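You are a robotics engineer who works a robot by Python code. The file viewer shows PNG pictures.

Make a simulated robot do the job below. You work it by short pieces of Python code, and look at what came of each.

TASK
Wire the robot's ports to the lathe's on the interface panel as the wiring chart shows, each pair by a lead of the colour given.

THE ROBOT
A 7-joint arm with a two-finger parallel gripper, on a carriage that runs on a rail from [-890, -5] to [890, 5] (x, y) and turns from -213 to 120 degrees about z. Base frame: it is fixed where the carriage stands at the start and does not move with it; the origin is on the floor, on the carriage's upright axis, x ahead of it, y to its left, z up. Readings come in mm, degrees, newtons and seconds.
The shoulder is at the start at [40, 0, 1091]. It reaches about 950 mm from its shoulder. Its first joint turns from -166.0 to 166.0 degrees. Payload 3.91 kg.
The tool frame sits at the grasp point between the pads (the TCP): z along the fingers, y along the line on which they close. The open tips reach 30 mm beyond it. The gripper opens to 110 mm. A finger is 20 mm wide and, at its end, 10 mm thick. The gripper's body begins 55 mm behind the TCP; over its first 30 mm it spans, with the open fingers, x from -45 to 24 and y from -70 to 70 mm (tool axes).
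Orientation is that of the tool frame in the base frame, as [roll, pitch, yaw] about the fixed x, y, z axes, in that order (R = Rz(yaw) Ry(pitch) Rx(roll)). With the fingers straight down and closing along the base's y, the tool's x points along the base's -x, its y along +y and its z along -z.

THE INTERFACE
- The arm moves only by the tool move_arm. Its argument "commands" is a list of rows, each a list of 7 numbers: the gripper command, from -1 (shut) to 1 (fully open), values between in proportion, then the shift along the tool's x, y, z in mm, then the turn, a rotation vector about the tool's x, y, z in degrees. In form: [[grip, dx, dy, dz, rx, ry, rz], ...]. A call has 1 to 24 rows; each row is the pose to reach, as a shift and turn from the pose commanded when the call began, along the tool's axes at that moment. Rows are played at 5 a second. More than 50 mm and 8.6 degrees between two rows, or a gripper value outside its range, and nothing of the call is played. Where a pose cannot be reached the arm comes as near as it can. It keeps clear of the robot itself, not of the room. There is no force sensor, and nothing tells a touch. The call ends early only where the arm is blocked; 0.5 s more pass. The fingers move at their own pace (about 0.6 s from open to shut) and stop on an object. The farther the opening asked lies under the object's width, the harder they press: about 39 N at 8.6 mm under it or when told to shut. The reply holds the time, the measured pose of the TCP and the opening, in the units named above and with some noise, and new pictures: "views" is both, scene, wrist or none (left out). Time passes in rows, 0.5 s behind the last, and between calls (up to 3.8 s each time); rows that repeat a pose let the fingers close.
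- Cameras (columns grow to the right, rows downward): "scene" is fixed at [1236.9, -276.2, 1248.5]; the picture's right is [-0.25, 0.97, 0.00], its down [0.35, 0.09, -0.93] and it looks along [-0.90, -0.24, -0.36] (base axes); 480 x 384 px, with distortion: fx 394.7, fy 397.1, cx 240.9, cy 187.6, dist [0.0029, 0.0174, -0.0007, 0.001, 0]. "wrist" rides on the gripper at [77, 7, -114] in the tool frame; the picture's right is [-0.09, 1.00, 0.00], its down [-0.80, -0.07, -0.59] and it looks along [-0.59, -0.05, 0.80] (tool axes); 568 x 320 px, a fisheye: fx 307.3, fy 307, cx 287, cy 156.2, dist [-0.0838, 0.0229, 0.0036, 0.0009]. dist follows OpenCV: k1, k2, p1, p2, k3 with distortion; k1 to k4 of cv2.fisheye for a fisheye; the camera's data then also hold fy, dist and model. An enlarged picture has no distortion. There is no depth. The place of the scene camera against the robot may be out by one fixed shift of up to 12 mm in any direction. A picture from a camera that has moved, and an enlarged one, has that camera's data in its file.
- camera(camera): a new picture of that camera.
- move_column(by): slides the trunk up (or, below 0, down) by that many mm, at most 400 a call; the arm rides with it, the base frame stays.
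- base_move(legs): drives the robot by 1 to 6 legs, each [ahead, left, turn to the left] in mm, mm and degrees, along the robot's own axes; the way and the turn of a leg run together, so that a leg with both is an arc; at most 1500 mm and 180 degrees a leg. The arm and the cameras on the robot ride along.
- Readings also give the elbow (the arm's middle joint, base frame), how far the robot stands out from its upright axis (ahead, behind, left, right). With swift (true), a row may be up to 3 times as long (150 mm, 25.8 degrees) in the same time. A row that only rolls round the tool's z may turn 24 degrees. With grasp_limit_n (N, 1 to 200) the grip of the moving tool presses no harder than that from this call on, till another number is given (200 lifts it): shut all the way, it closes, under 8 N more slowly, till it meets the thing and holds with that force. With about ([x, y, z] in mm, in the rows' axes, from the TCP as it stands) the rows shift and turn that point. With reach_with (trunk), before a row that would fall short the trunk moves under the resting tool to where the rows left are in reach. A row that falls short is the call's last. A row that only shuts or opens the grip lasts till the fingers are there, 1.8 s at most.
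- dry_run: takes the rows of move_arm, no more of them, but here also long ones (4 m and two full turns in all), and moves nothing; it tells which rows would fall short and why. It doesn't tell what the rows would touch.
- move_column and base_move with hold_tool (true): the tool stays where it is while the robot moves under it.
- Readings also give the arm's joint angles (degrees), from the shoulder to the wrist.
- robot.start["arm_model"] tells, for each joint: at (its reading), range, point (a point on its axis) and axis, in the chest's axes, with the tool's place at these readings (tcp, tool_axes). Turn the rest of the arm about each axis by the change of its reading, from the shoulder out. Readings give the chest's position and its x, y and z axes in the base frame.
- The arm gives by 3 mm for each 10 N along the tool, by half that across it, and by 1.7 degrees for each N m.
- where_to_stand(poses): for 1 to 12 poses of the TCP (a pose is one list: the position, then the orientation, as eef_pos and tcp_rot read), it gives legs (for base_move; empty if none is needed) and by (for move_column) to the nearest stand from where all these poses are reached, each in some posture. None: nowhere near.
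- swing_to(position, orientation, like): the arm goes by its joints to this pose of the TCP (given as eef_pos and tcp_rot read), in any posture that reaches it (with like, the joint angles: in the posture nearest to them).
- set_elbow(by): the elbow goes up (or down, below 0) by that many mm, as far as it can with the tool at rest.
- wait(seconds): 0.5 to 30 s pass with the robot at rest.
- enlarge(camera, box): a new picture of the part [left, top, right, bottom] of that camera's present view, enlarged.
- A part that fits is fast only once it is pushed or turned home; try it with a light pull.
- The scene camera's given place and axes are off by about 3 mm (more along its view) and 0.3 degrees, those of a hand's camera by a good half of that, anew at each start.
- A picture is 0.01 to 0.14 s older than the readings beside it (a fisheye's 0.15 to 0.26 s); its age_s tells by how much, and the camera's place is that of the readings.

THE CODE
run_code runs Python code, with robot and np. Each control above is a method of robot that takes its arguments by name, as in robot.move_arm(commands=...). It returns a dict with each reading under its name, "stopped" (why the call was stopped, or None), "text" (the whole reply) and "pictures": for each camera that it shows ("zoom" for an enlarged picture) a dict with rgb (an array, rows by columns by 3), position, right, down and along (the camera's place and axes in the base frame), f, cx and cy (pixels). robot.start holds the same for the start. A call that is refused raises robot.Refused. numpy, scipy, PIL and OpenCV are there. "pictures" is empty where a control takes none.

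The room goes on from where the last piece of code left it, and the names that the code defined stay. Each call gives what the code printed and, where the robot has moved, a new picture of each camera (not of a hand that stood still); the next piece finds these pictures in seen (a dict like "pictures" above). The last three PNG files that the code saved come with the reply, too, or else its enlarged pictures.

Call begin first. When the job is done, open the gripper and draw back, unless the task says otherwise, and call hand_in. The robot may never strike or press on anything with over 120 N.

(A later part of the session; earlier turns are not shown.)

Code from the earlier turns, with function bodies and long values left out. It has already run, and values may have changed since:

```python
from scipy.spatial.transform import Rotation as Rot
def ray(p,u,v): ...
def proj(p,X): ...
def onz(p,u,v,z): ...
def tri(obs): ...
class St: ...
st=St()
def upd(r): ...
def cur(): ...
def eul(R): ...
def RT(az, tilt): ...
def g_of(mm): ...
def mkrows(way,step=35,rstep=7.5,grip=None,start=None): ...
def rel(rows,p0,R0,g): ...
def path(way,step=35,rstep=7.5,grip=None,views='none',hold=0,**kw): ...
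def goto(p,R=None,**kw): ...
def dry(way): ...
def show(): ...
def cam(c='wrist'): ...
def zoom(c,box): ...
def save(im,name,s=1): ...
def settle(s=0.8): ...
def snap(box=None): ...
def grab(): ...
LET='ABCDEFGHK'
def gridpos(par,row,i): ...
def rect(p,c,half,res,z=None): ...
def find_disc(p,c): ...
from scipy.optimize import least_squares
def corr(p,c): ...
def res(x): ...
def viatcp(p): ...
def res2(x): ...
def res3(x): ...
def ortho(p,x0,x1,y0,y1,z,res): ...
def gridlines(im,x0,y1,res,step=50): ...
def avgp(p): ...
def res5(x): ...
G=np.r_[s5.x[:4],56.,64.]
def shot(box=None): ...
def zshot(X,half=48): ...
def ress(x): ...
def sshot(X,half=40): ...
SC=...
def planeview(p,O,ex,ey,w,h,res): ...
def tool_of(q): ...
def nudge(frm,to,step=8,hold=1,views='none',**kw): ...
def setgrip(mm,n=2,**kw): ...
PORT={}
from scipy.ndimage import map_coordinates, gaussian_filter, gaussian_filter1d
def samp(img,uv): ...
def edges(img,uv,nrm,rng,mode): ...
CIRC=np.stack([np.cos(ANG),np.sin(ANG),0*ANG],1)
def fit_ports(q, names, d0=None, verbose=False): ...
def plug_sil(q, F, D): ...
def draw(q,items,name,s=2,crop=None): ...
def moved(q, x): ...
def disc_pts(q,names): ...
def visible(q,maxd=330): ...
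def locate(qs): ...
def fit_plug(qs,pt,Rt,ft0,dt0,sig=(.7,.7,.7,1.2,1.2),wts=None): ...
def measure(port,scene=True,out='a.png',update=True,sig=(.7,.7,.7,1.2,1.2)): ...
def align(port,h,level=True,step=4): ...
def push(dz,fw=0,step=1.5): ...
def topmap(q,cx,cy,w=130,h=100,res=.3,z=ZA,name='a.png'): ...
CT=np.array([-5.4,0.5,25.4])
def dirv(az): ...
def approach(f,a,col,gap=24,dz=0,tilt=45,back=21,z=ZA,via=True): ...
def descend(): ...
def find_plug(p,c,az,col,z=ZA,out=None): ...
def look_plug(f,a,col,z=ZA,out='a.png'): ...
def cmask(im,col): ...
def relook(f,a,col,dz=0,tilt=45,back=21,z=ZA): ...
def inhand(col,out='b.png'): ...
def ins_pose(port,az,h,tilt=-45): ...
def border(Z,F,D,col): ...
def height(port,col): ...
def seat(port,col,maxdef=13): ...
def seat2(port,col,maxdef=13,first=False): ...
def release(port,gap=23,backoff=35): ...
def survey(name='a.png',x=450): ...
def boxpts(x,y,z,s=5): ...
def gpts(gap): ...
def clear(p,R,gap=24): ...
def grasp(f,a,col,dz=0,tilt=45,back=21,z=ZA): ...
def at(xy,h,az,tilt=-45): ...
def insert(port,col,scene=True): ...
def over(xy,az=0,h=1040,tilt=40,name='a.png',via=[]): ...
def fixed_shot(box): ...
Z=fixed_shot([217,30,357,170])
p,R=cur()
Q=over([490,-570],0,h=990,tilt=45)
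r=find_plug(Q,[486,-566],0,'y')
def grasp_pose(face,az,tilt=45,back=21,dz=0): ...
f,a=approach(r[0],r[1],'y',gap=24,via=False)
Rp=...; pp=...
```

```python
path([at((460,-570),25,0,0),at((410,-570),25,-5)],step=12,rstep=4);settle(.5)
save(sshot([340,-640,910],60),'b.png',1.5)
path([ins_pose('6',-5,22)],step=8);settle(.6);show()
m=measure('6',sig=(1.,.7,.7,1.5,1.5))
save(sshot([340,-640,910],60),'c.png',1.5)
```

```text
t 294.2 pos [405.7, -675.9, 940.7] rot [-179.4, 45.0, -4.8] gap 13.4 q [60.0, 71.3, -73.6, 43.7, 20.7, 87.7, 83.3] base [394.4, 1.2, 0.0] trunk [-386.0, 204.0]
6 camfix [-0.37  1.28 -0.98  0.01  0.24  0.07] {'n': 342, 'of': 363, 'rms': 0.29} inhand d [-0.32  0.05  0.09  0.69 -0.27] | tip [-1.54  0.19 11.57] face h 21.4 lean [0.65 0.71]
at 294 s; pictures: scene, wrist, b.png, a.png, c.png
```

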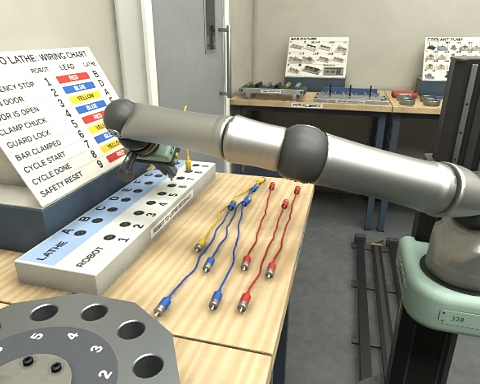

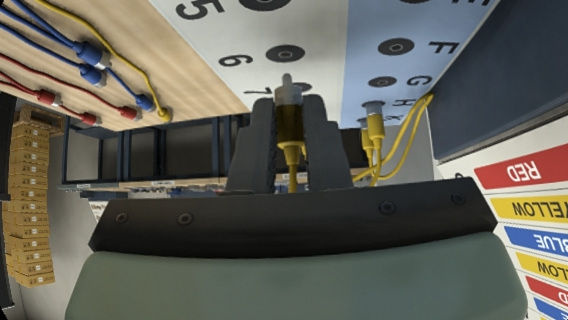

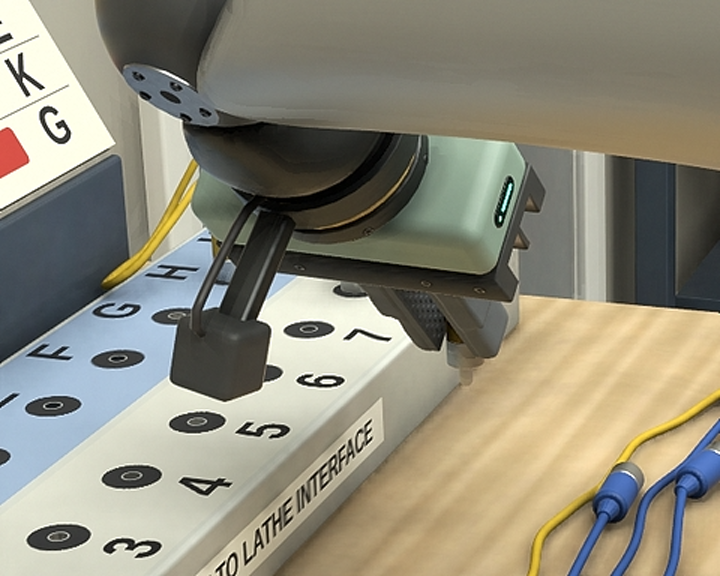

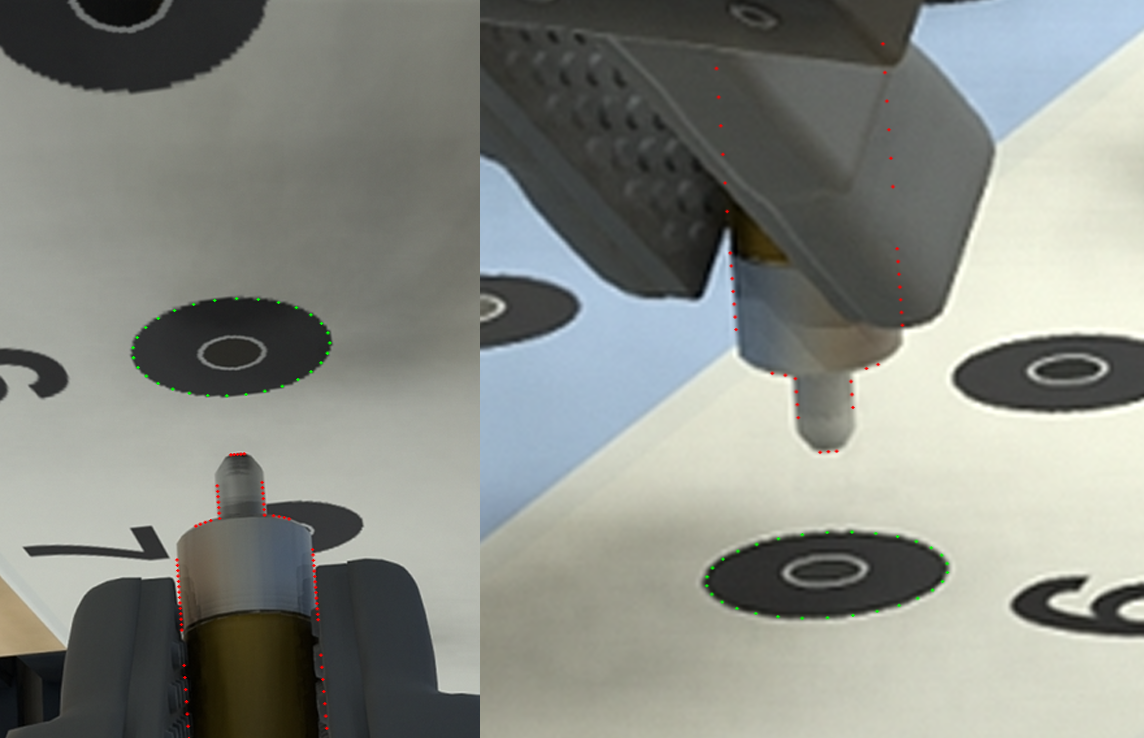

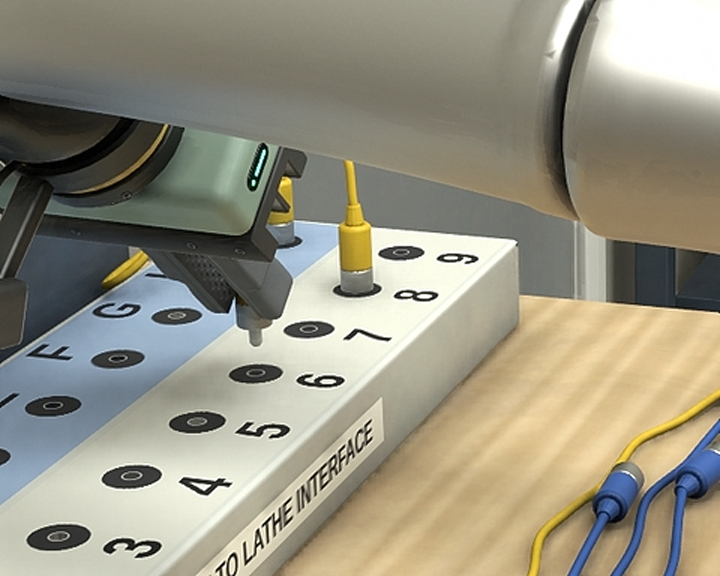

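```python
print(st.r['elbow']);goto(cur()[0]+[0,0,10]);r=upd(robot.set_elbow(by=120));print(r['text']);settle(.6)
save(sshot([330,-670,950],65),'c.png',1.5)
```

```text
[585.3, -329.9, 1053.7]
t: 296.3
eef_pos: [404.1, -675.6, 950.2]
tcp_rot: [-179.5, 45.0, -4.8]
finger_gap: 13.4
joint angles: [72.1, 58.5, -24.7, 42.6, -23.5, 89.1, 100.0]
elbow: [526.6, -329.0, 1111.5]
out of reach, approached as far as the arm can: row 1
trunk travel left (down, up): [-386.0, 204.0]
robot x, y, heading: [394.4, 1.2, 0.0]
stands out: [704.0, 1497.0, 220.0, 741.0]
chest position: [397.5, 1.2, 941.9]
chest axes: [[1.0, 0.0, 0.0001], [0.0, 1.0, -0.0001], [-0.0001, 0.0001, 1.0]]
at 297 s; pictures: scene, wrist, c.png
```

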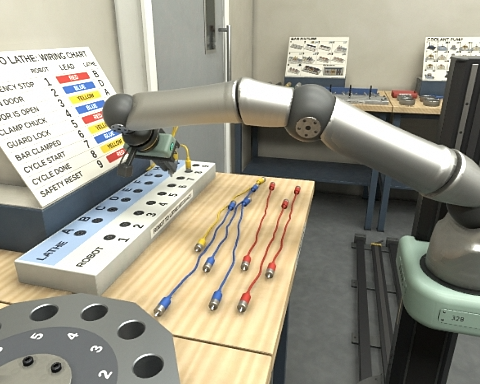

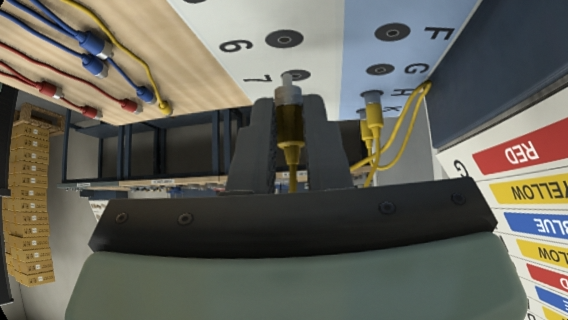

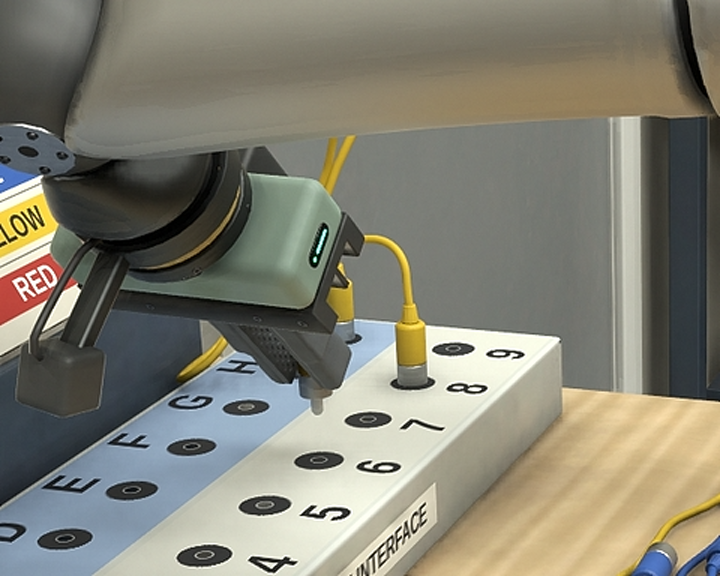

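```python
m=measure('6',update=False,out=None);ok=insert('6','y');print(ok)
if ok:
    release('6',backoff=40);goto([480,-560,1060],RT(40,-20));settle(1);save(sshot([330,-680,950],65),'c.png',1.5);show()
```

```text
6 camfix [ 0.01  1.22 -0.3  -0.    0.14 -0.  ] {'n': 345, 'of': 348, 'rms': 0.26} inhand d [ 0.6   0.02 -0.17  0.16  0.04] | tip [-1.15  0.16 21.76] face h 31.6 lean [0.87 0.57]
6 camfix [ 0.4   1.17 -0.77 -0.02  0.23  0.09] {'n': 399, 'of': 409, 'rms': 0.27} inhand d [ 0.26  0.    0.21  1.83 -0.18] | tip [ 1.16 -0.12  2.72] face h 12.5 lean [1.62 0.01]
 cmd 5.5 hand [ 0.09 -0.01  6.93] slip 0.00 plug h 6.93
 cmd 2.5 hand [ 0.07 -0.01  5.57] slip 0.00 plug h 5.57
 cmd -0.5 hand [0.07 0.01 4.36] slip 0.00 plug h 4.36
 cmd -3.5 hand [ 0.03 -0.02  0.77] slip 0.00 plug h 0.77
 cmd -5.5 hand [-0.02 -0.05  0.17] slip 0.00 plug h 0.17
 cmd -7.5 hand [0.03 0.02 0.21] slip 0.00 plug h 0.21
 light pull: plug h 0.20
True
t 320.1 pos [481.7, -562.7, 1061.0] rot [-179.9, 20.0, 39.6] gap 23.3 q [123.4, 36.6, 72.2, 80.5, -54.7, 86.4, 88.1] base [394.4, 1.2, 0.0] trunk [-386.0, 204.0]
at 320 s; pictures: scene, wrist, b.png, c.png
```

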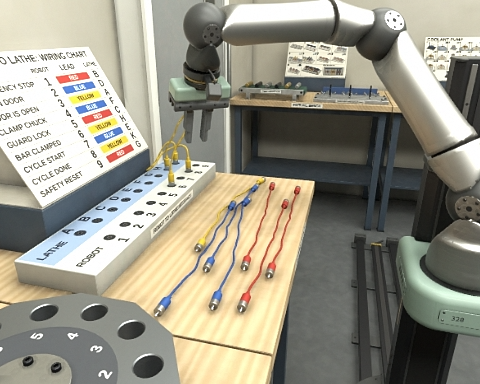

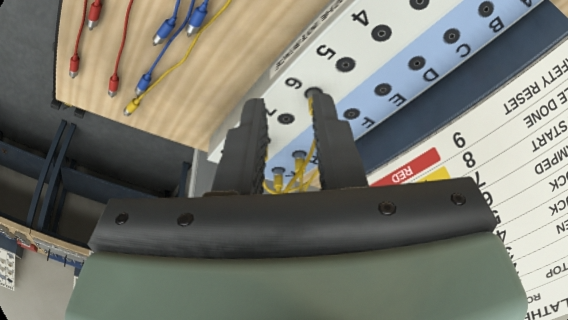

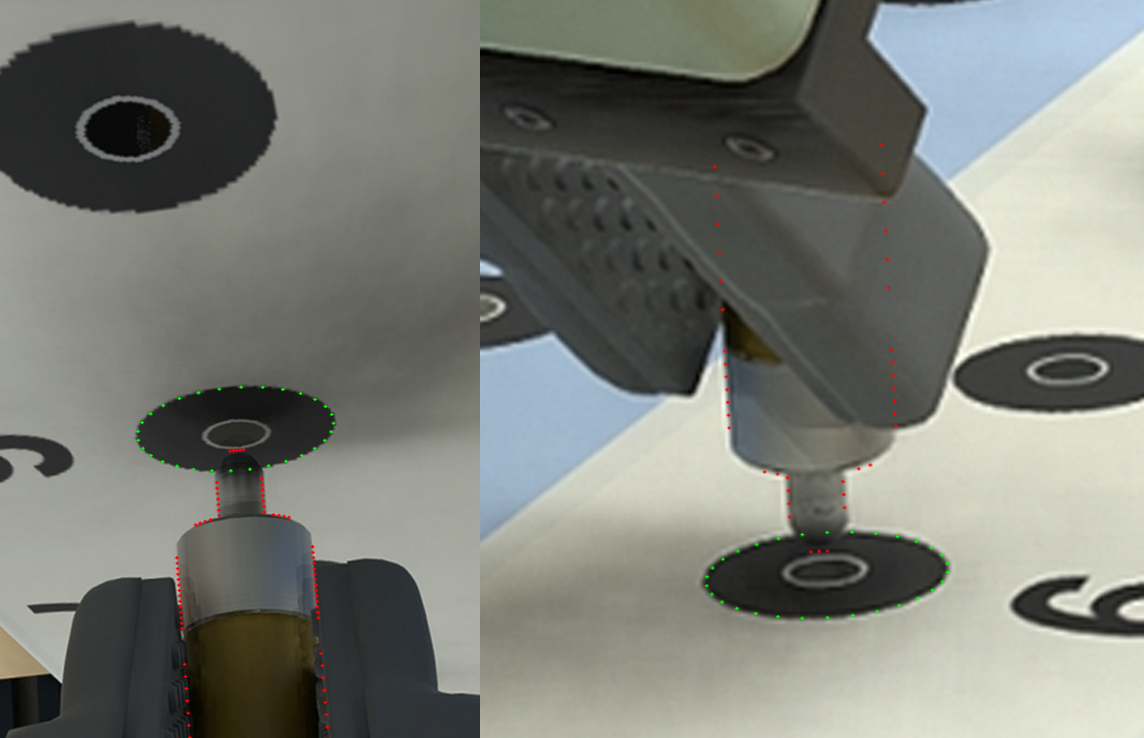

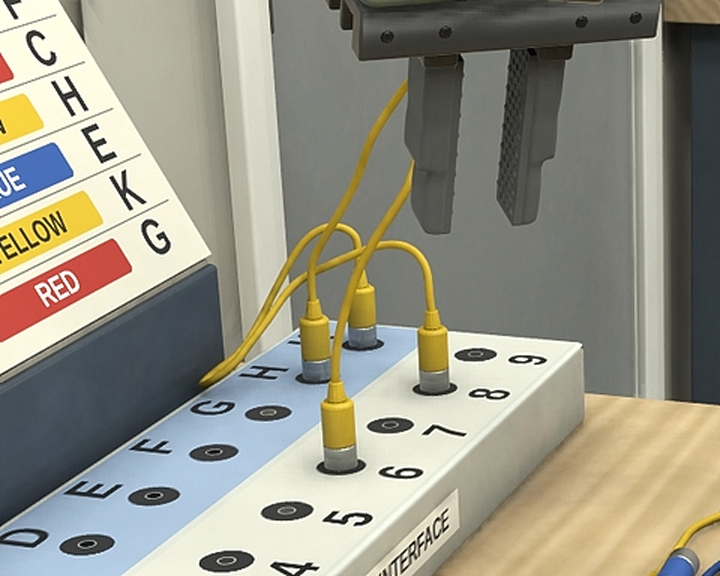

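```python
Q=over([235,-445],180,h=1000,tilt=45,via=[([430,-470,1100],RT(90,-10)),([330,-445,1050],RT(150,20))]);show();print(st.r['elbow'])
r=find_plug(Q,[235,-442],185,'r');print(r)
```

```text
t 327.0 pos [283.5, -443.6, 1000.1] rot [179.9, -44.5, -179.7] gap 110.0 q [112.8, 13.8, 25.0, 109.2, -54.4, 71.4, -63.8] base [394.4, 1.2, 0.0] trunk [-386.0, 204.0]
[400.0, -119.1, 1299.6]
(array([ 211.53, -443.85,  847.5 ]), np.float64(183.64748610305475), np.float64(0.878635947617358))
at 327 s; pictures: scene, wrist, a.png
```

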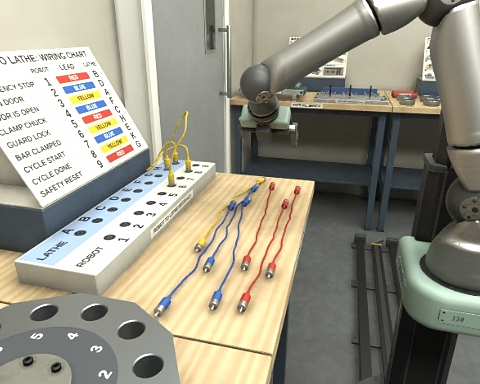

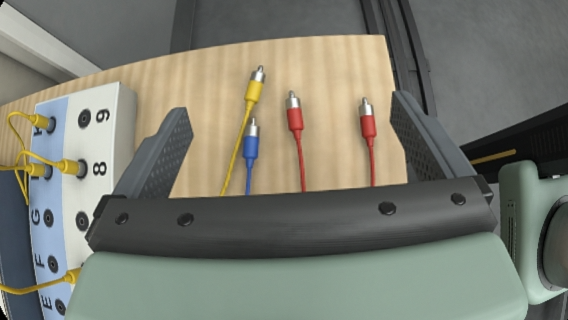

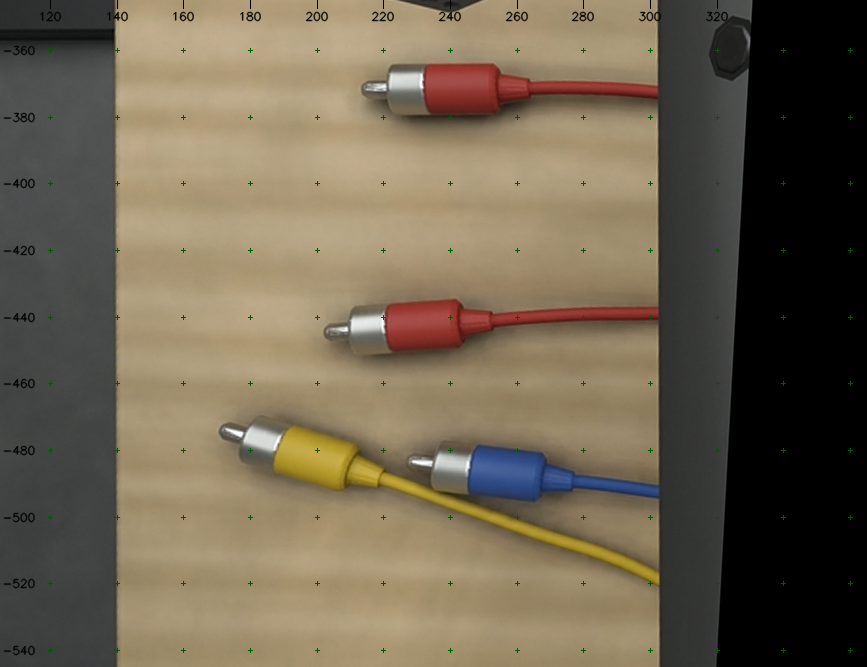

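```python
f,a=approach(r[0],r[1],'r',gap=24,via=False);grasp(f,a,'r');show()
print(dry([([100,-432,950],RT(180,35)),([-20,-430,990],RT(180,15))]))
path([([100,-432,950],RT(180,35)),([-20,-430,990],RT(180,15))],step=15,rstep=4);settle(.5);show()
save(sshot([270,-470,880],55),'c.png',1.5)
```

```text
plug [ 211.94 -444.19  847.5 ] az 183.5 w 0.80 err [ 0.21 -0.23  9.37]
at grasp err [-0.87  0.13  0.11]
plug [ 211.59 -444.08  847.5 ] az 184.3 w 0.76 err [-0.49 -0.49  0.11]
inhand s -0.9 fit [ 0.19 -0.06 -0.27  0.05 -0.76] gap 13.6
t 335.0 pos [243.8, -441.4, 915.5] rot [179.9, -45.2, -176.2] gap 13.6 q [115.5, 19.9, 22.6, 116.7, -65.5, 60.1, -55.2] base [394.4, 1.2, 0.0] trunk [-386.0, 204.0]
every row is in reach
t 339.7 pos [-17.9, -429.3, 988.4] rot [-179.9, -15.0, 179.7] gap 13.6 q [131.8, 31.8, -1.8, 73.2, -10.9, 65.1, -129.2] base [394.4, 1.2, 0.0] trunk [-386.0, 204.0]
at 340 s; pictures: scene, wrist, a.png, b.png, c.png
```

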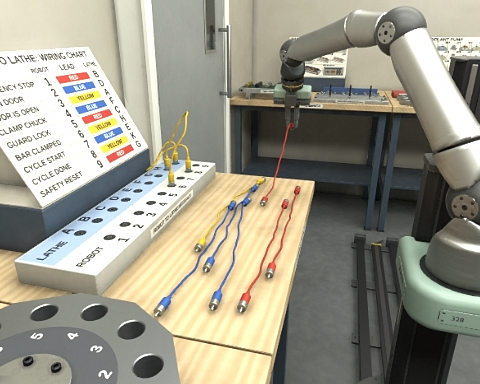

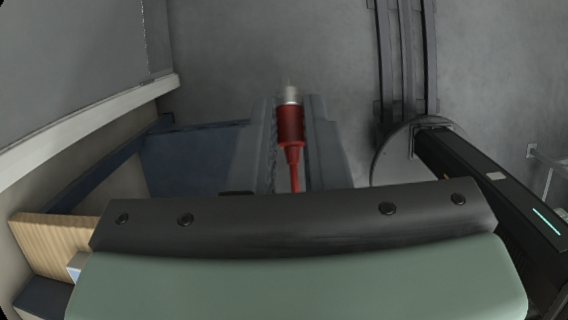

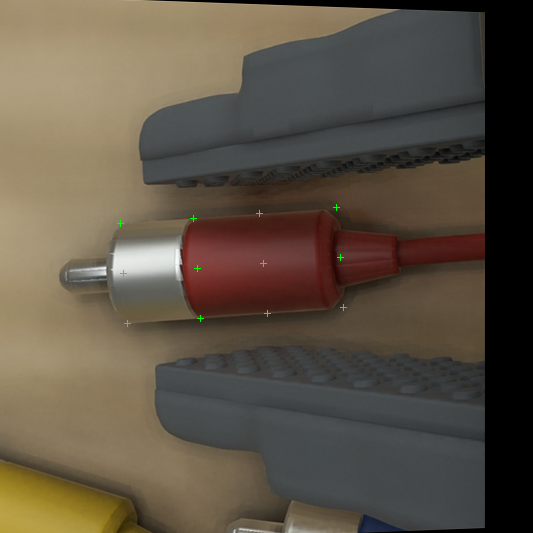

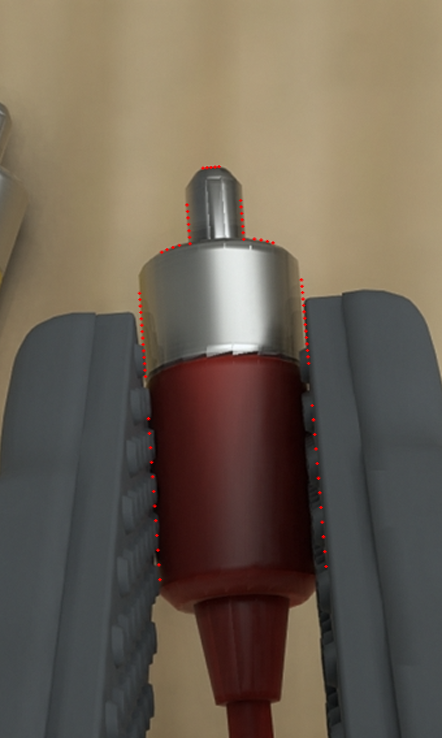

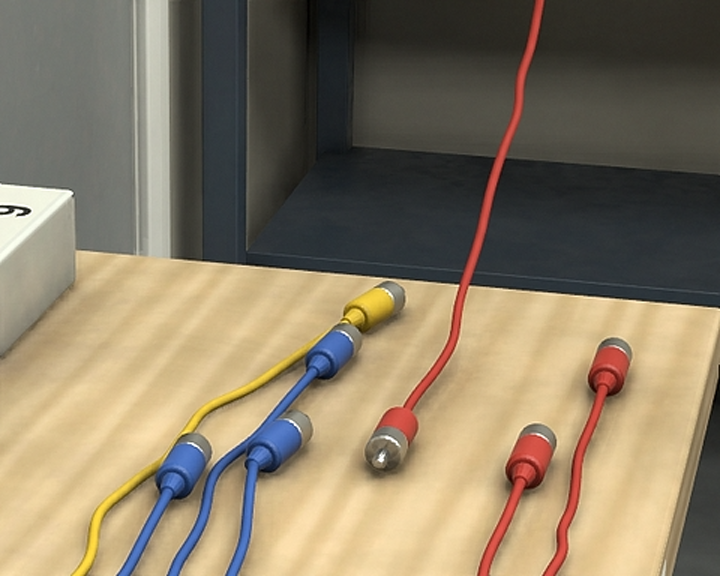

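```python
for az in(160,150,140):
    way=[at((90,-500),130,170,-20),at((190,-600),120,az),at((215,-660),60,az),ins_pose('9',az,22)]
    t=dry(way+[ins_pose('9',az,-9)]);print(az,t,clear(*ins_pose('9',az,0)))
    if t.startswith('every'):break
else: raise SystemExit
path(way,step=12,rstep=4);settle(.6);show()
m=measure('9',sig=(1.,.7,.7,1.5,1.5))
save(sshot([270,-560,900],65),'c.png',1.5)
```

```text
160 every row is in reach {'panel': 5.6, 'stand': 118.2, 'plugs': {}}
t 348.2 pos [197.7, -665.7, 943.9] rot [-179.7, 45.0, 160.2] gap 13.6 q [124.6, 65.8, 14.3, 26.8, 31.5, 94.4, -97.4] base [394.4, 1.2, 0.0] trunk [-386.0, 204.0]
9 camfix [-0.87 -0.49 -1.96 -0.03 -0.24  0.13] {'n': 199, 'of': 202, 'rms': 0.28} inhand d [-0.03  0.01 -0.02 -0.46 -0.03] | tip [ 1.13 -0.99 12.91] face h 22.7 lean [ 0.27 -1.11]
at 348 s; pictures: scene, wrist, a.png, c.png
```

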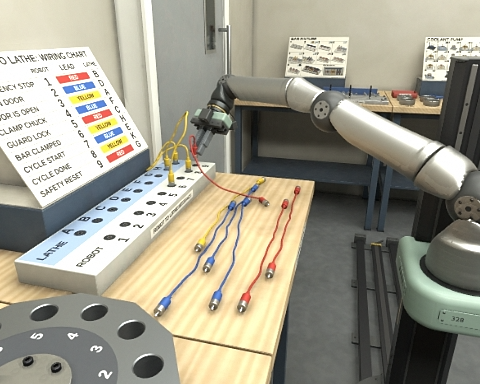

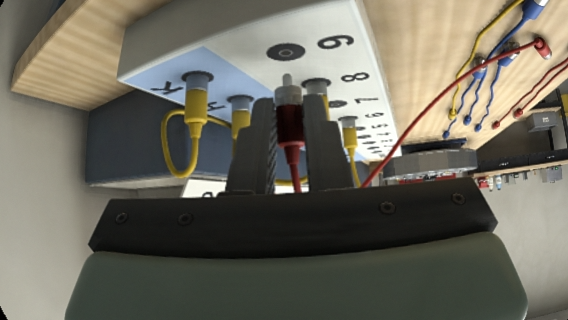

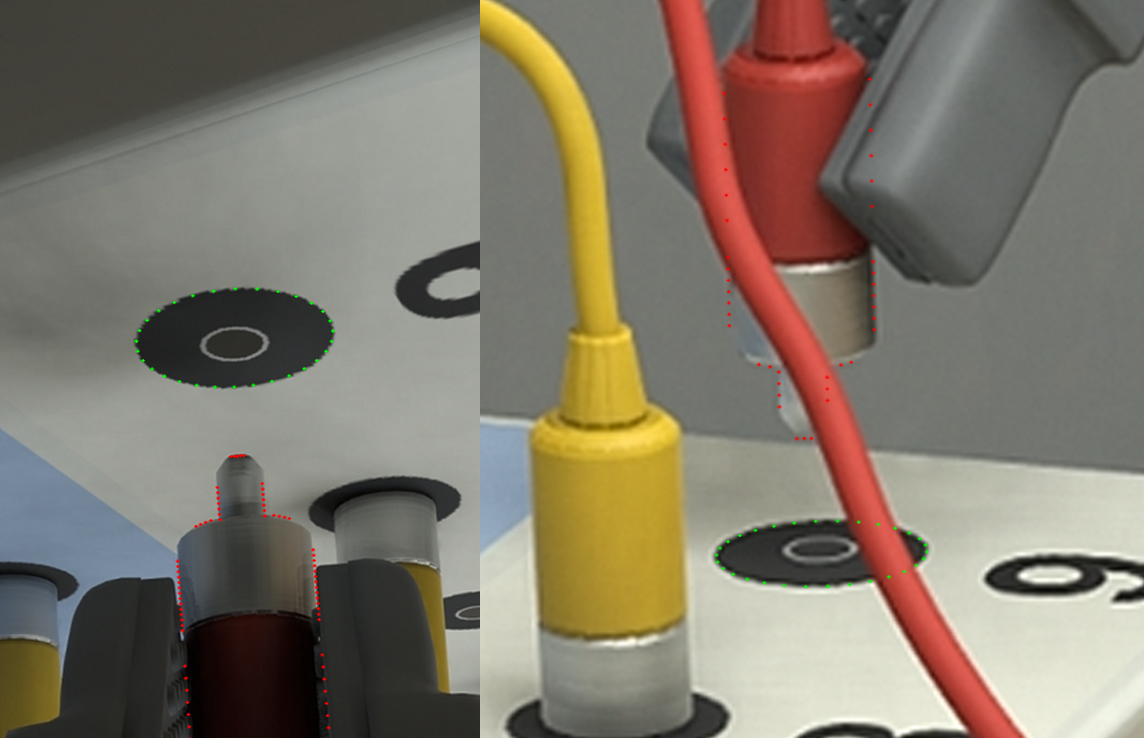

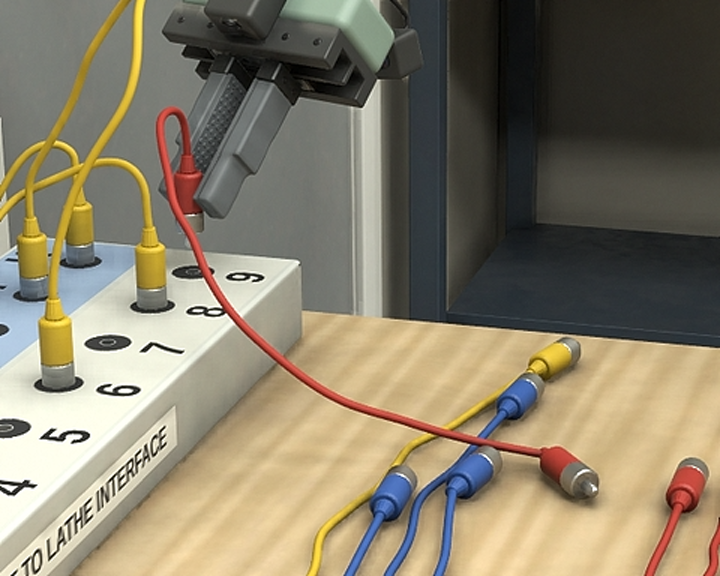

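```python
ok=insert('9','r');print(ok)
if ok:
    release('9',backoff=40);save(sshot([270,-560,900],65),'c.png',1.5)
    Q=over([320,-450],25,h=1000,tilt=45,via=[([200,-520,1080],RT(120,-20)),([260,-470,1060],RT(60,10))]);show()
    r=find_plug(Q,[322,-435],25,'r');print(r)
```

```text
9 camfix [ 0.56 -0.77 -1.37 -0.09 -0.23 -0.01] {'n': 198, 'of': 204, 'rms': 0.29} inhand d [-0.18 -0.02 -0.02 -0.88  0.08] | tip [ 0.74 -0.13  2.82] face h 12.6 lean [ 1.2  -0.03]
 cmd 5.5 hand [-1.37  0.16  7.9 ] slip 0.00 plug h 7.90
NOT ENTERED
False
at 351 s; pictures: scene, wrist, b.png, a.png
```

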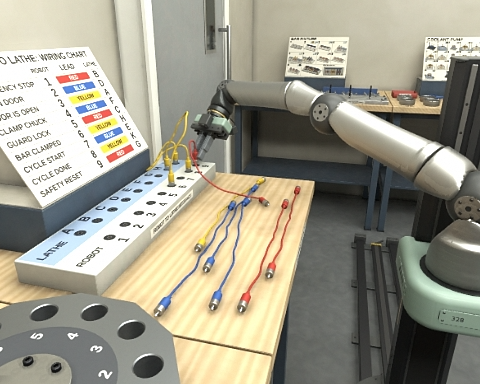

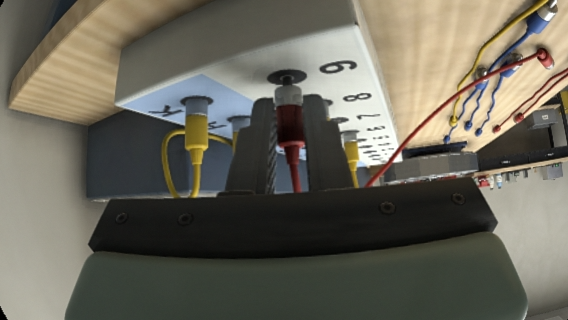

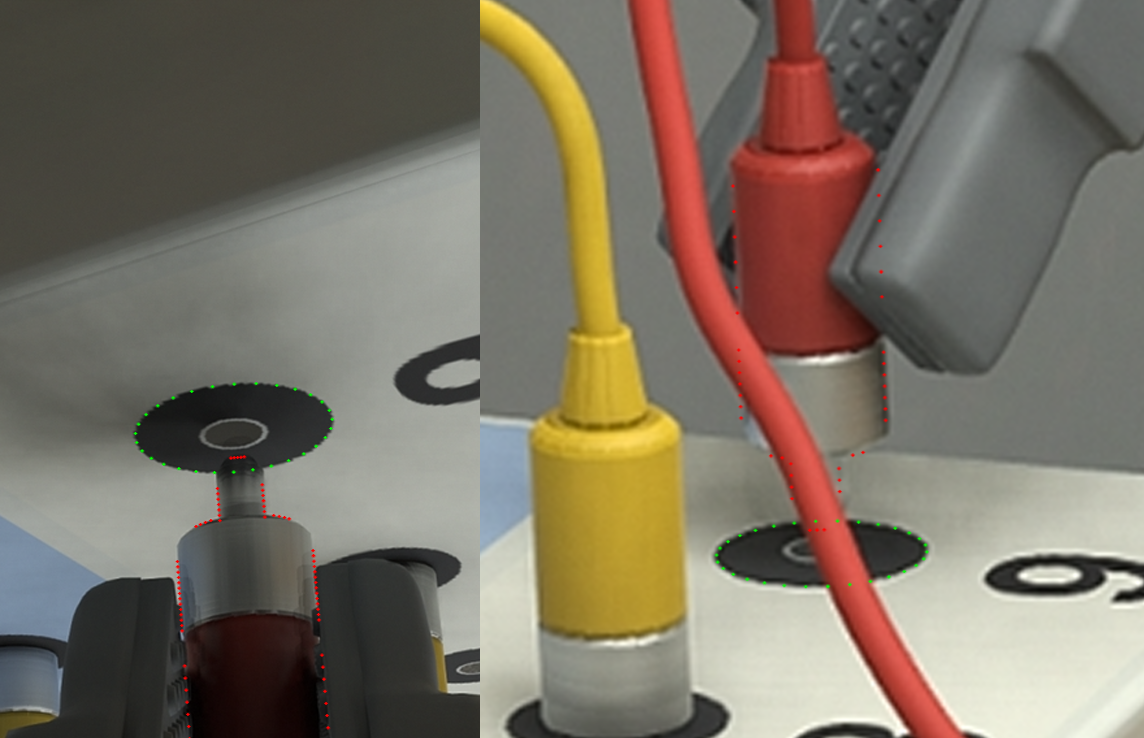

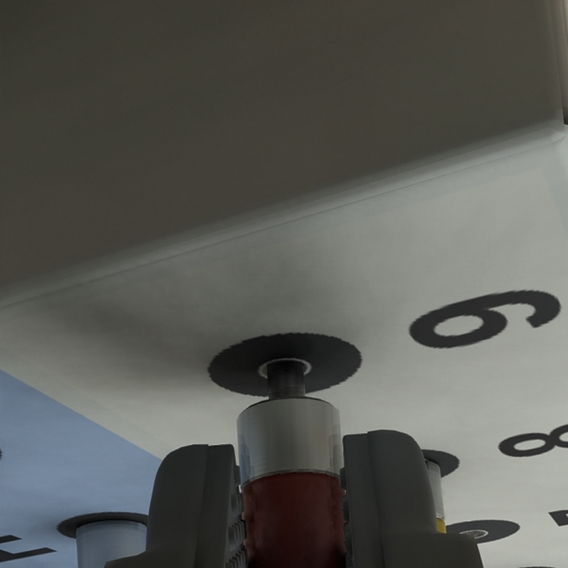

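```python
def unhidden(q,P):
    ok=np.ones(len(P),bool);o=q['position']
    for n in st.full:
        c=PORT[n][:2];d=o[:2]-P[:,:2];L=np.linalg.norm(d,axis=1);u=d/L[:,None];t=((c-P[:,:2])*u).sum(1)
        lat=np.abs(u[:,0]*(c-P[:,:2])[:,1]-u[:,1]*(c-P[:,:2])[:,0]);h=(o[2]-P[:,2])*(t-7.5)/L
        ok&=~((t>0)&(lat<9.3)&(h<45))
    return ok
def locate(qs):
    x=np.zeros(6+len(qs));nm=[visible(q) for q in qs];imgs=[q['rgb'].astype(float) for q in qs]
    PP=[np.concatenate([PORT[n]+11*CIRC[::2] for n in names]) if names else None for names in nm]
    UH=[unhidden(q,P) if P is not None else None for q,P in zip(qs,PP)]
    q=qs[0];g=gaussian_filter(imgs[0].mean(2),.8)[...,None];best=None
    for a in np.arange(-3,3.1,1):
      for b in np.arange(-3,3.1,1):
        m=moved(q,np.r_[q['right']*a+q['down']*b,0,0,0]);uv,nr=disc_pts(m,nm[0]);v=np.clip(samp(g,uv+nr*1.5)-samp(g,uv-nr*1.5),-30,30)[UH[0]].mean()
        if best is None or v>best[0]: best=(v,a,b)
    x[:3]=q['right']*best[1]+q['down']*best[2]
    for it in range(3):
        E=[]
        for q,img,names,P,uh in zip(qs,imgs,nm,PP,UH):
            if not names or(it==0 and 'dist' not in q): E.append(None);continue
            uv,nr=disc_pts(moved(q,x),names);raw='dist' in q
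            e,w=edges(img,uv,nr,(3 if it<2 else 2) if raw else (6 if it<2 else 3),'up');ins=samp(img,e-nr*(2 if raw else 4));ou=samp(img,e+nr*(2 if raw else 4))
            ok=(w>3)&(ins.max(1)-ins.min(1)<25)&uh&(ou[:,0]-ou[:,2]<25)
            E.append((e[ok],nr[ok],P[ok]) if ok.sum()>8 else None)
        def fun(x):
            r=[((proj(moved(q,x),t[2])-t[0])*t[1]).sum(1)+x[6+i] for i,(q,t) in enumerate(zip(qs,E)) if t is not None]
            return np.concatenate(r)
        s=least_squares(lambda x:np.r_[np.arcsinh(fun(x)/.5)*.5,x[:3]/1.*.7,x[3:6]/.12*.7,(x[6:]-.3)/.5],x);x=s.x
    r=fun(x);return x,dict(n=int((abs(r)<.8).sum()),of=len(r),rms=round(float(r[abs(r)<1].std()),2)),E
ok=seat2('9','r',first=True);print(ok)
if ok:
    release('9',backoff=40);save(sshot([270,-560,900],65),'c.png',1.5)
    Q=over([320,-450],25,h=1000,tilt=45,via=[([200,-520,1080],RT(120,-20)),([260,-470,1060],RT(60,10))]);show()
    r=find_plug(Q,[322,-435],25,'r');print(r)
```

```text
cmd 5.5 hand [-0.35 -0.03  7.44] slip 0.00 plug h 7.44
 cmd 2.5 hand [-0.36 -0.06  5.84] slip 0.00 plug h 5.84
 cmd -0.5 hand [-0.29 -0.05  4.77] slip 0.00 plug h 4.77
 cmd -3.5 hand [ 0.68 -0.98  1.62] slip 1.35 plug h 2.97
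 cmd -6.5 hand [ 0.55 -0.77  0.69] slip 1.35 plug h 2.04
 cmd -9.5 hand [-0.03 -0.51  0.49] slip 1.35 plug h 1.84
 cmd -12.5 hand [ 0.31 -0.55  0.3 ] slip 1.40 plug h 1.70
 cmd -15.5 hand [ 0.48 -0.55  0.15] slip 1.40 plug h 1.55
STUCK
False
at 361 s; pictures: scene, wrist, a.png
```

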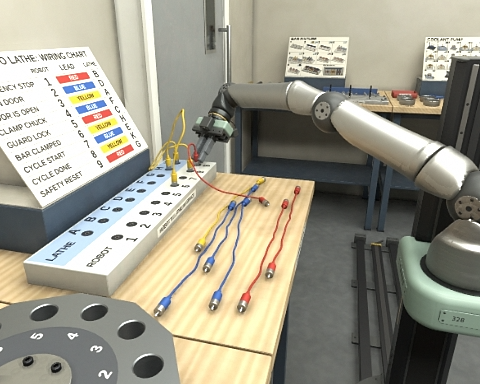

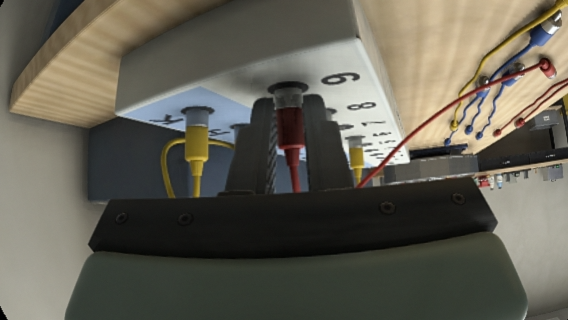

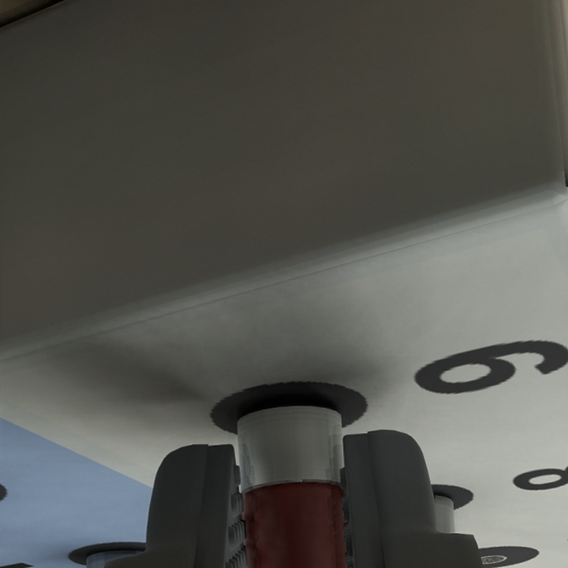

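```python
show();print(st.cmd,st.fw)
push(-13,0,step=2.5);st.cmd+=13;show()
A=corr(zoom('scene',[65,200,145,250]),SC);B=corr(zoom('scene',[100,175,180,225]),SC);C=corr(zoom('scene',[140,152,220,200]),SC)
for p,nm in((A,'123ABC'),(B,'45DEF'),(C,'7G')):
    for n in nm:
        f=None
        for dx in (0,-10,10):
          for dy in (0,8,-8,16): f=f or find_disc(p,PORT[n]+[dx,dy,0])
        print(n,None if f is None else (f[0]-PORT[n],round(f[1],1)))
save(draw(C,[(proj(C,PORT[n]+11*CIRC[::4]),(0,255,0)) for n in '6789FGHK'],None,2),'a.png')
save(sshot([450,-680,880],130),'b.png',2)
```

```text
t 361.4 pos [192.9, -662.8, 919.4] rot [179.8, 45.4, 159.7] gap 13.6 q [125.3, 66.4, 14.3, 29.9, 31.7, 92.0, -99.4] base [394.4, 1.2, 0.0] trunk [-386.0, 204.0]
-15.5 3.1470412163294985
t 363.3 pos [193.4, -663.5, 920.0] rot [178.8, 44.3, 158.9] gap 13.6 q [124.8, 66.6, 13.9, 28.6, 30.9, 92.9, -98.3] base [394.4, 1.2, 0.0] trunk [-386.0, 204.0]
1 (array([-3.95, 13.93,  0.  ]), 22.0)
2 (array([-3.97, 12.44,  0.  ]), 21.9)
3 None
A (array([-2.27, 14.  ,  0.  ]), 22.1)
B (array([-2.29, 12.48,  0.  ]), 21.9)
C (array([-2.3 , 10.93,  0.  ]), 22.1)
4 (array([-3.81,  9.5 ,  0.  ]), 22.1)
5 (array([-3.99,  7.99,  0.  ]), 22.1)
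D (array([-2.14,  9.5 ,  0.  ]), 22.1)
E (array([-2.34,  7.97,  0.  ]), 22.0)
F (array([-2.2,  6.5,  0. ]), 22.1)
7 (array([-3.96,  5.1 ,  0.  ]), 22.0)
G (array([-2.3 ,  5.03,  0.  ]), 22.1)
at 363 s; pictures: scene, wrist, a.png, b.png
```

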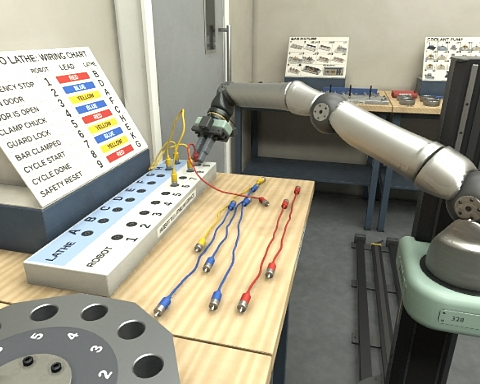

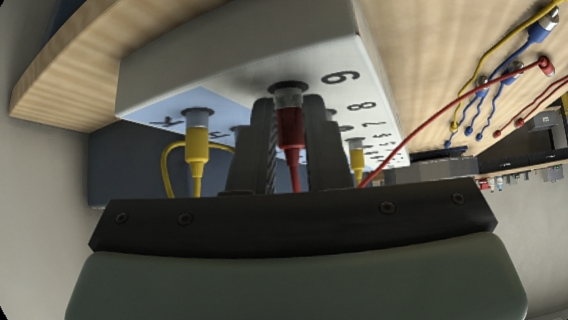

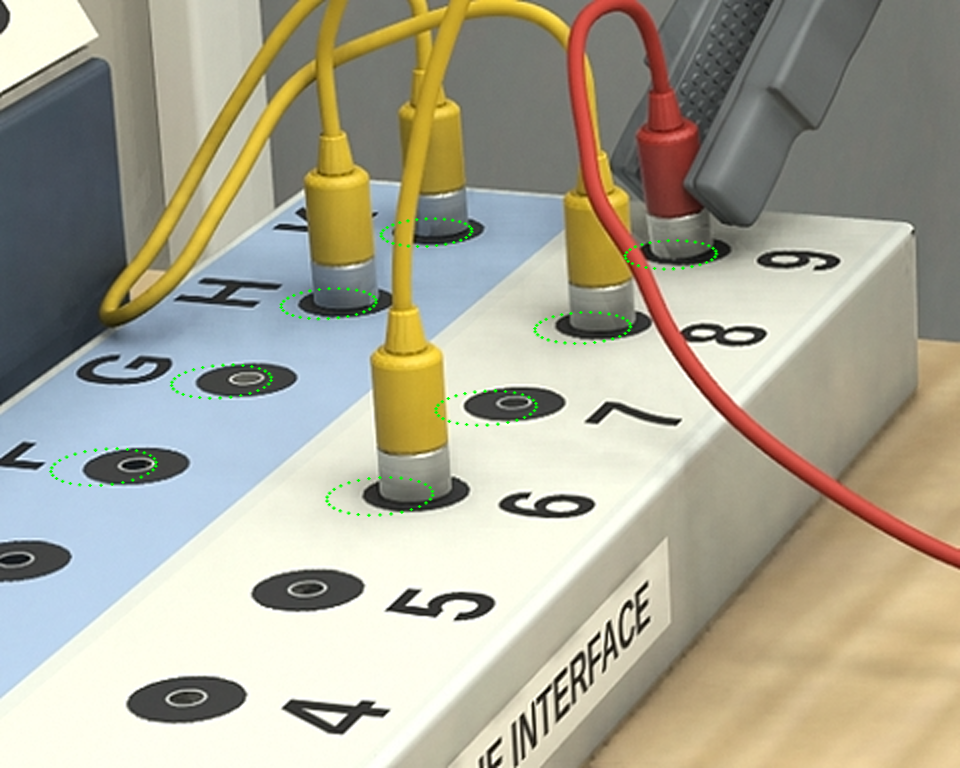

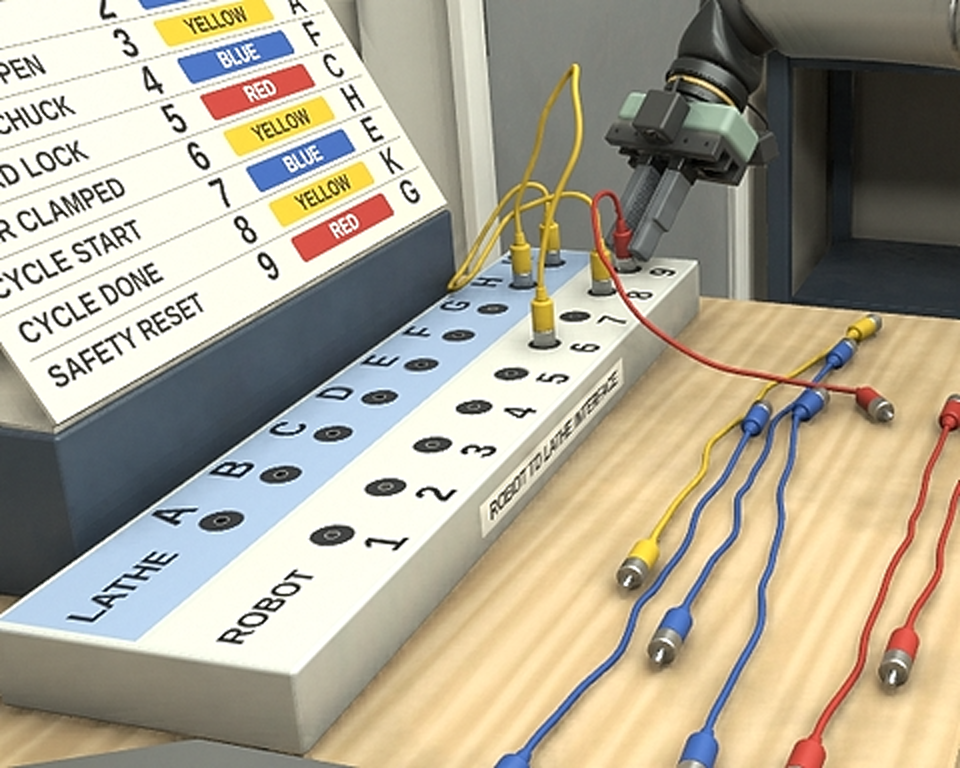

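```python
G0=G.copy()
def setgrid(g):
    global G
    G=np.array(g)
    for i in range(9): PORT[str(i+1)]=gridpos(G,0,i);PORT[LET[i]]=gridpos(G,1,i)
def track(verbose=True):
    # refit the panel's place from the scene camera
    qs=[corr(zoom('scene',b),SC) for b in([65,195,155,255],[120,155,220,215])];g=G.copy();n=0
    for rng in(8,4,2.5):
        E=[]
        for q in qs:
            names=[k for k in PORT if 15<proj(q,PORT[k])[0]<465 and 10<proj(q,PORT[k])[1]<374]
            P=np.concatenate([PORT[k]+11*CIRC[::2] for k in names]);uv,nr=disc_pts(q,names);img=q['rgb'].astype(float)
            e,w=edges(img,uv,nr,rng,'up');ins=samp(img,e-nr*2.5);ou=samp(img,e+nr*3);ok=(w>8)&(ins.max(1)<110)&(ins.max(1)-ins.min(1)<25)&unhidden(q,P)&(ou[:,0]-ou[:,2]<35)
            E.append((q,e[ok],nr[ok],P[ok]))
        def tf(x,P):
            c=G[:3];return (P-c)@Rot.from_rotvec([0,0,x[2]/200]).as_matrix().T+c+[x[0],x[1],0]
        s=least_squares(lambda x:np.concatenate([((proj(q,tf(x,P))-e)*nr).sum(1)+x[3] for q,e,nr,P in E if len(P)>1]),np.zeros(4),loss='cauchy',f_scale=.5);x=s.x
        setgrid(G+[x[0],x[1],0,x[2]/200,0,0]);n=int((abs(s.fun)<.6).sum())
    if verbose: print('panel moved now',(G-g)[:2],'%.2f deg'%np.degrees((G-g)[3]),'| total',(G-G0)[:2],'%.2f deg'%np.degrees((G-G0)[3]),'n',n,'of',len(s.fun))
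    if n<150: print('  (few points: keeping old grid)');setgrid(g)
setgrid(G0+[-3.9,8.0,0,np.radians(1.52),0,0]);track()
print(st.r['chest position'])
push(-1,-7.4,step=2);F,b,Z=height('9','r');print(F,st.b0-b,'plug h',F[2]-(b-st.b0),st.r['tcp_rot'])
push(-1.6);F,b,Z=height('9','r');print('pull',F,st.b0-b,'plug h',F[2]-(b-st.b0),st.r['tcp_rot'])
push(1.8);track()
save(sshot(PORT['8']+[-20,-10,20],32),'a.png',2)
```

```text
panel moved now [-0.12 -0.02] 0.01 deg | total [-4.02  7.98] 1.53 deg n 1101 of 1101
[395.9, 1.8, 940.9]
[ 1.56 -0.9  -0.06] 1.40000000000002 plug h 1.3374433072802248 [178.6, 45.1, 159.0]
pull [ 1.45 -0.87 -0.03] 1.40000000000002 plug h 1.3698393104966016 [178.5, 45.0, 159.0]
panel moved now [-0. -0.] 0.00 deg | total [-4.02  7.97] 1.53 deg n 1102 of 1102
at 367 s; pictures: scene, wrist, a.png
```

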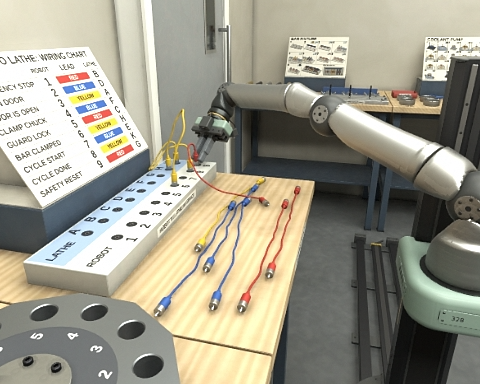

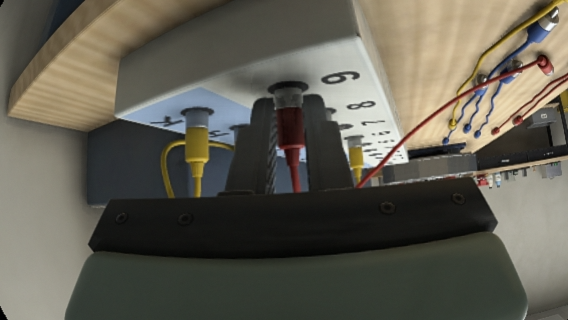

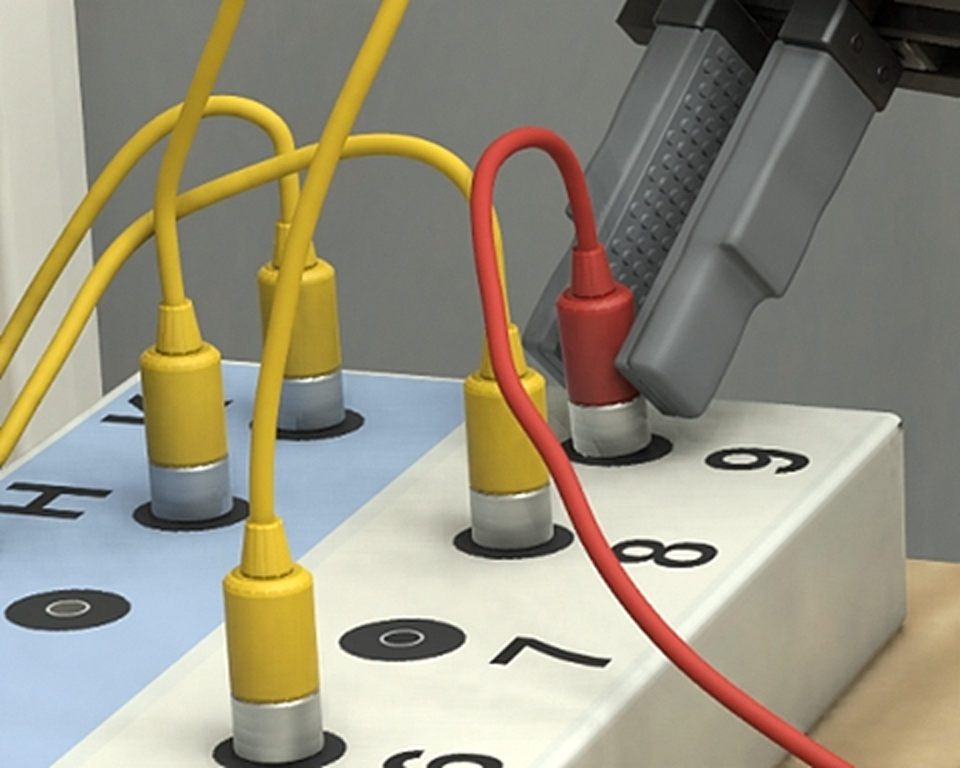

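```python
release('9',backoff=40);track()
COL={'K':'y','8':'y','H':'y','6':'y','3':'y','A':'y','9':'r','G':'r','5':'r','C':'r','1':'r','B':'r','2':'b','D':'b','4':'b','F':'b','7':'b','E':'b'}
def seatcheck(q,names):
    return {n:round(float(-border(q,PORT[n],np.array([0,0,-1.]),COL[n])-11),2) for n in names}
q=sshot(PORT['8']+[-20,-10,20],32);print(seatcheck(q,'KH689'))
Dn=np.array([0,0,-1.])
def sil(q,n):
    uv,nr,K=plug_sil(q,PORT[n],Dn);return uv[(K==0)|(K==4)|(K==3)][::2]
draw(q,[(sil(q,n),(0,0,255)) for n in 'KH689'],'a.png',3,[40,100,400,384]);
```

```text
SHORT [ 173.5 -655.7  940.6] [ 164.8  -653.47  949.77] t: 369.4
eef_pos: [173.5, -655.7, 940.6]
tcp_rot: [178.6, 44.5, 159.0]
finger_gap: 22.5
joint angles: [124.6, 73.0, 14.0, 12.2, 31.0, 102.6, -94.0]
elbow: [228.4, -308.7, 1017.5]
out of reach, approached as far as the arm can: row 4 (row 4: the arm is stretched; short by 6.0 mm and 0.0 degrees)
joints allow a turn about the tool's z of: [270.0, -80.0]
trunk travel left (down, up): [-386.0, 204.0]
robot x, y, heading: [394.4, 1.2, 0.0]
stands out: [704.0, 1497.0, 220.0, 704.0]
chest position: [396.3, 1.9, 940.8]
chest axes: [[1.0, 0.0, 0.0], [0.0, 1.0, 0.0001], [0.0, -0.0001, 1.0]]
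SHORT [ 172.6 -655.   944.4] [ 148.23 -647.83 1024.62] t: 369.9
eef_pos: [172.6, -655.0, 944.4]
tcp_rot: [178.6, 44.5, 159.0]
finger_gap: 22.5
joint angles: [124.7, 72.6, 14.0, 12.2, 31.0, 102.8, -93.8]
elbow: [230.7, -312.8, 1020.9]
out of reach, approached as far as the arm can: row 1 (row 1: the arm is stretched; short by 25.0 mm and 0.0 degrees)
joints allow a turn about the tool's z of: [270.0, -80.0]
trunk travel left (down, up): [-386.0, 204.0]
robot x, y, heading: [394.4, 1.2, 0.0]
stands out: [704.0, 1497.0, 220.0, 703.0]
chest position: [396.3, 1.9, 940.8]
chest axes: [[1.0, 0.0, 0.0], [0.0, 1.0, 0.0001], [0.0, -0.0001, 1.0]]
panel moved now [-0. -0.] 0.00 deg | total [-4.02  7.97] 1.53 deg n 1105 of 1105
{'K': 0.7, 'H': 0.5, '6': 0.5, '8': 0.5, '9': 0.8}
at 370 s; pictures: scene, wrist, a.png
```

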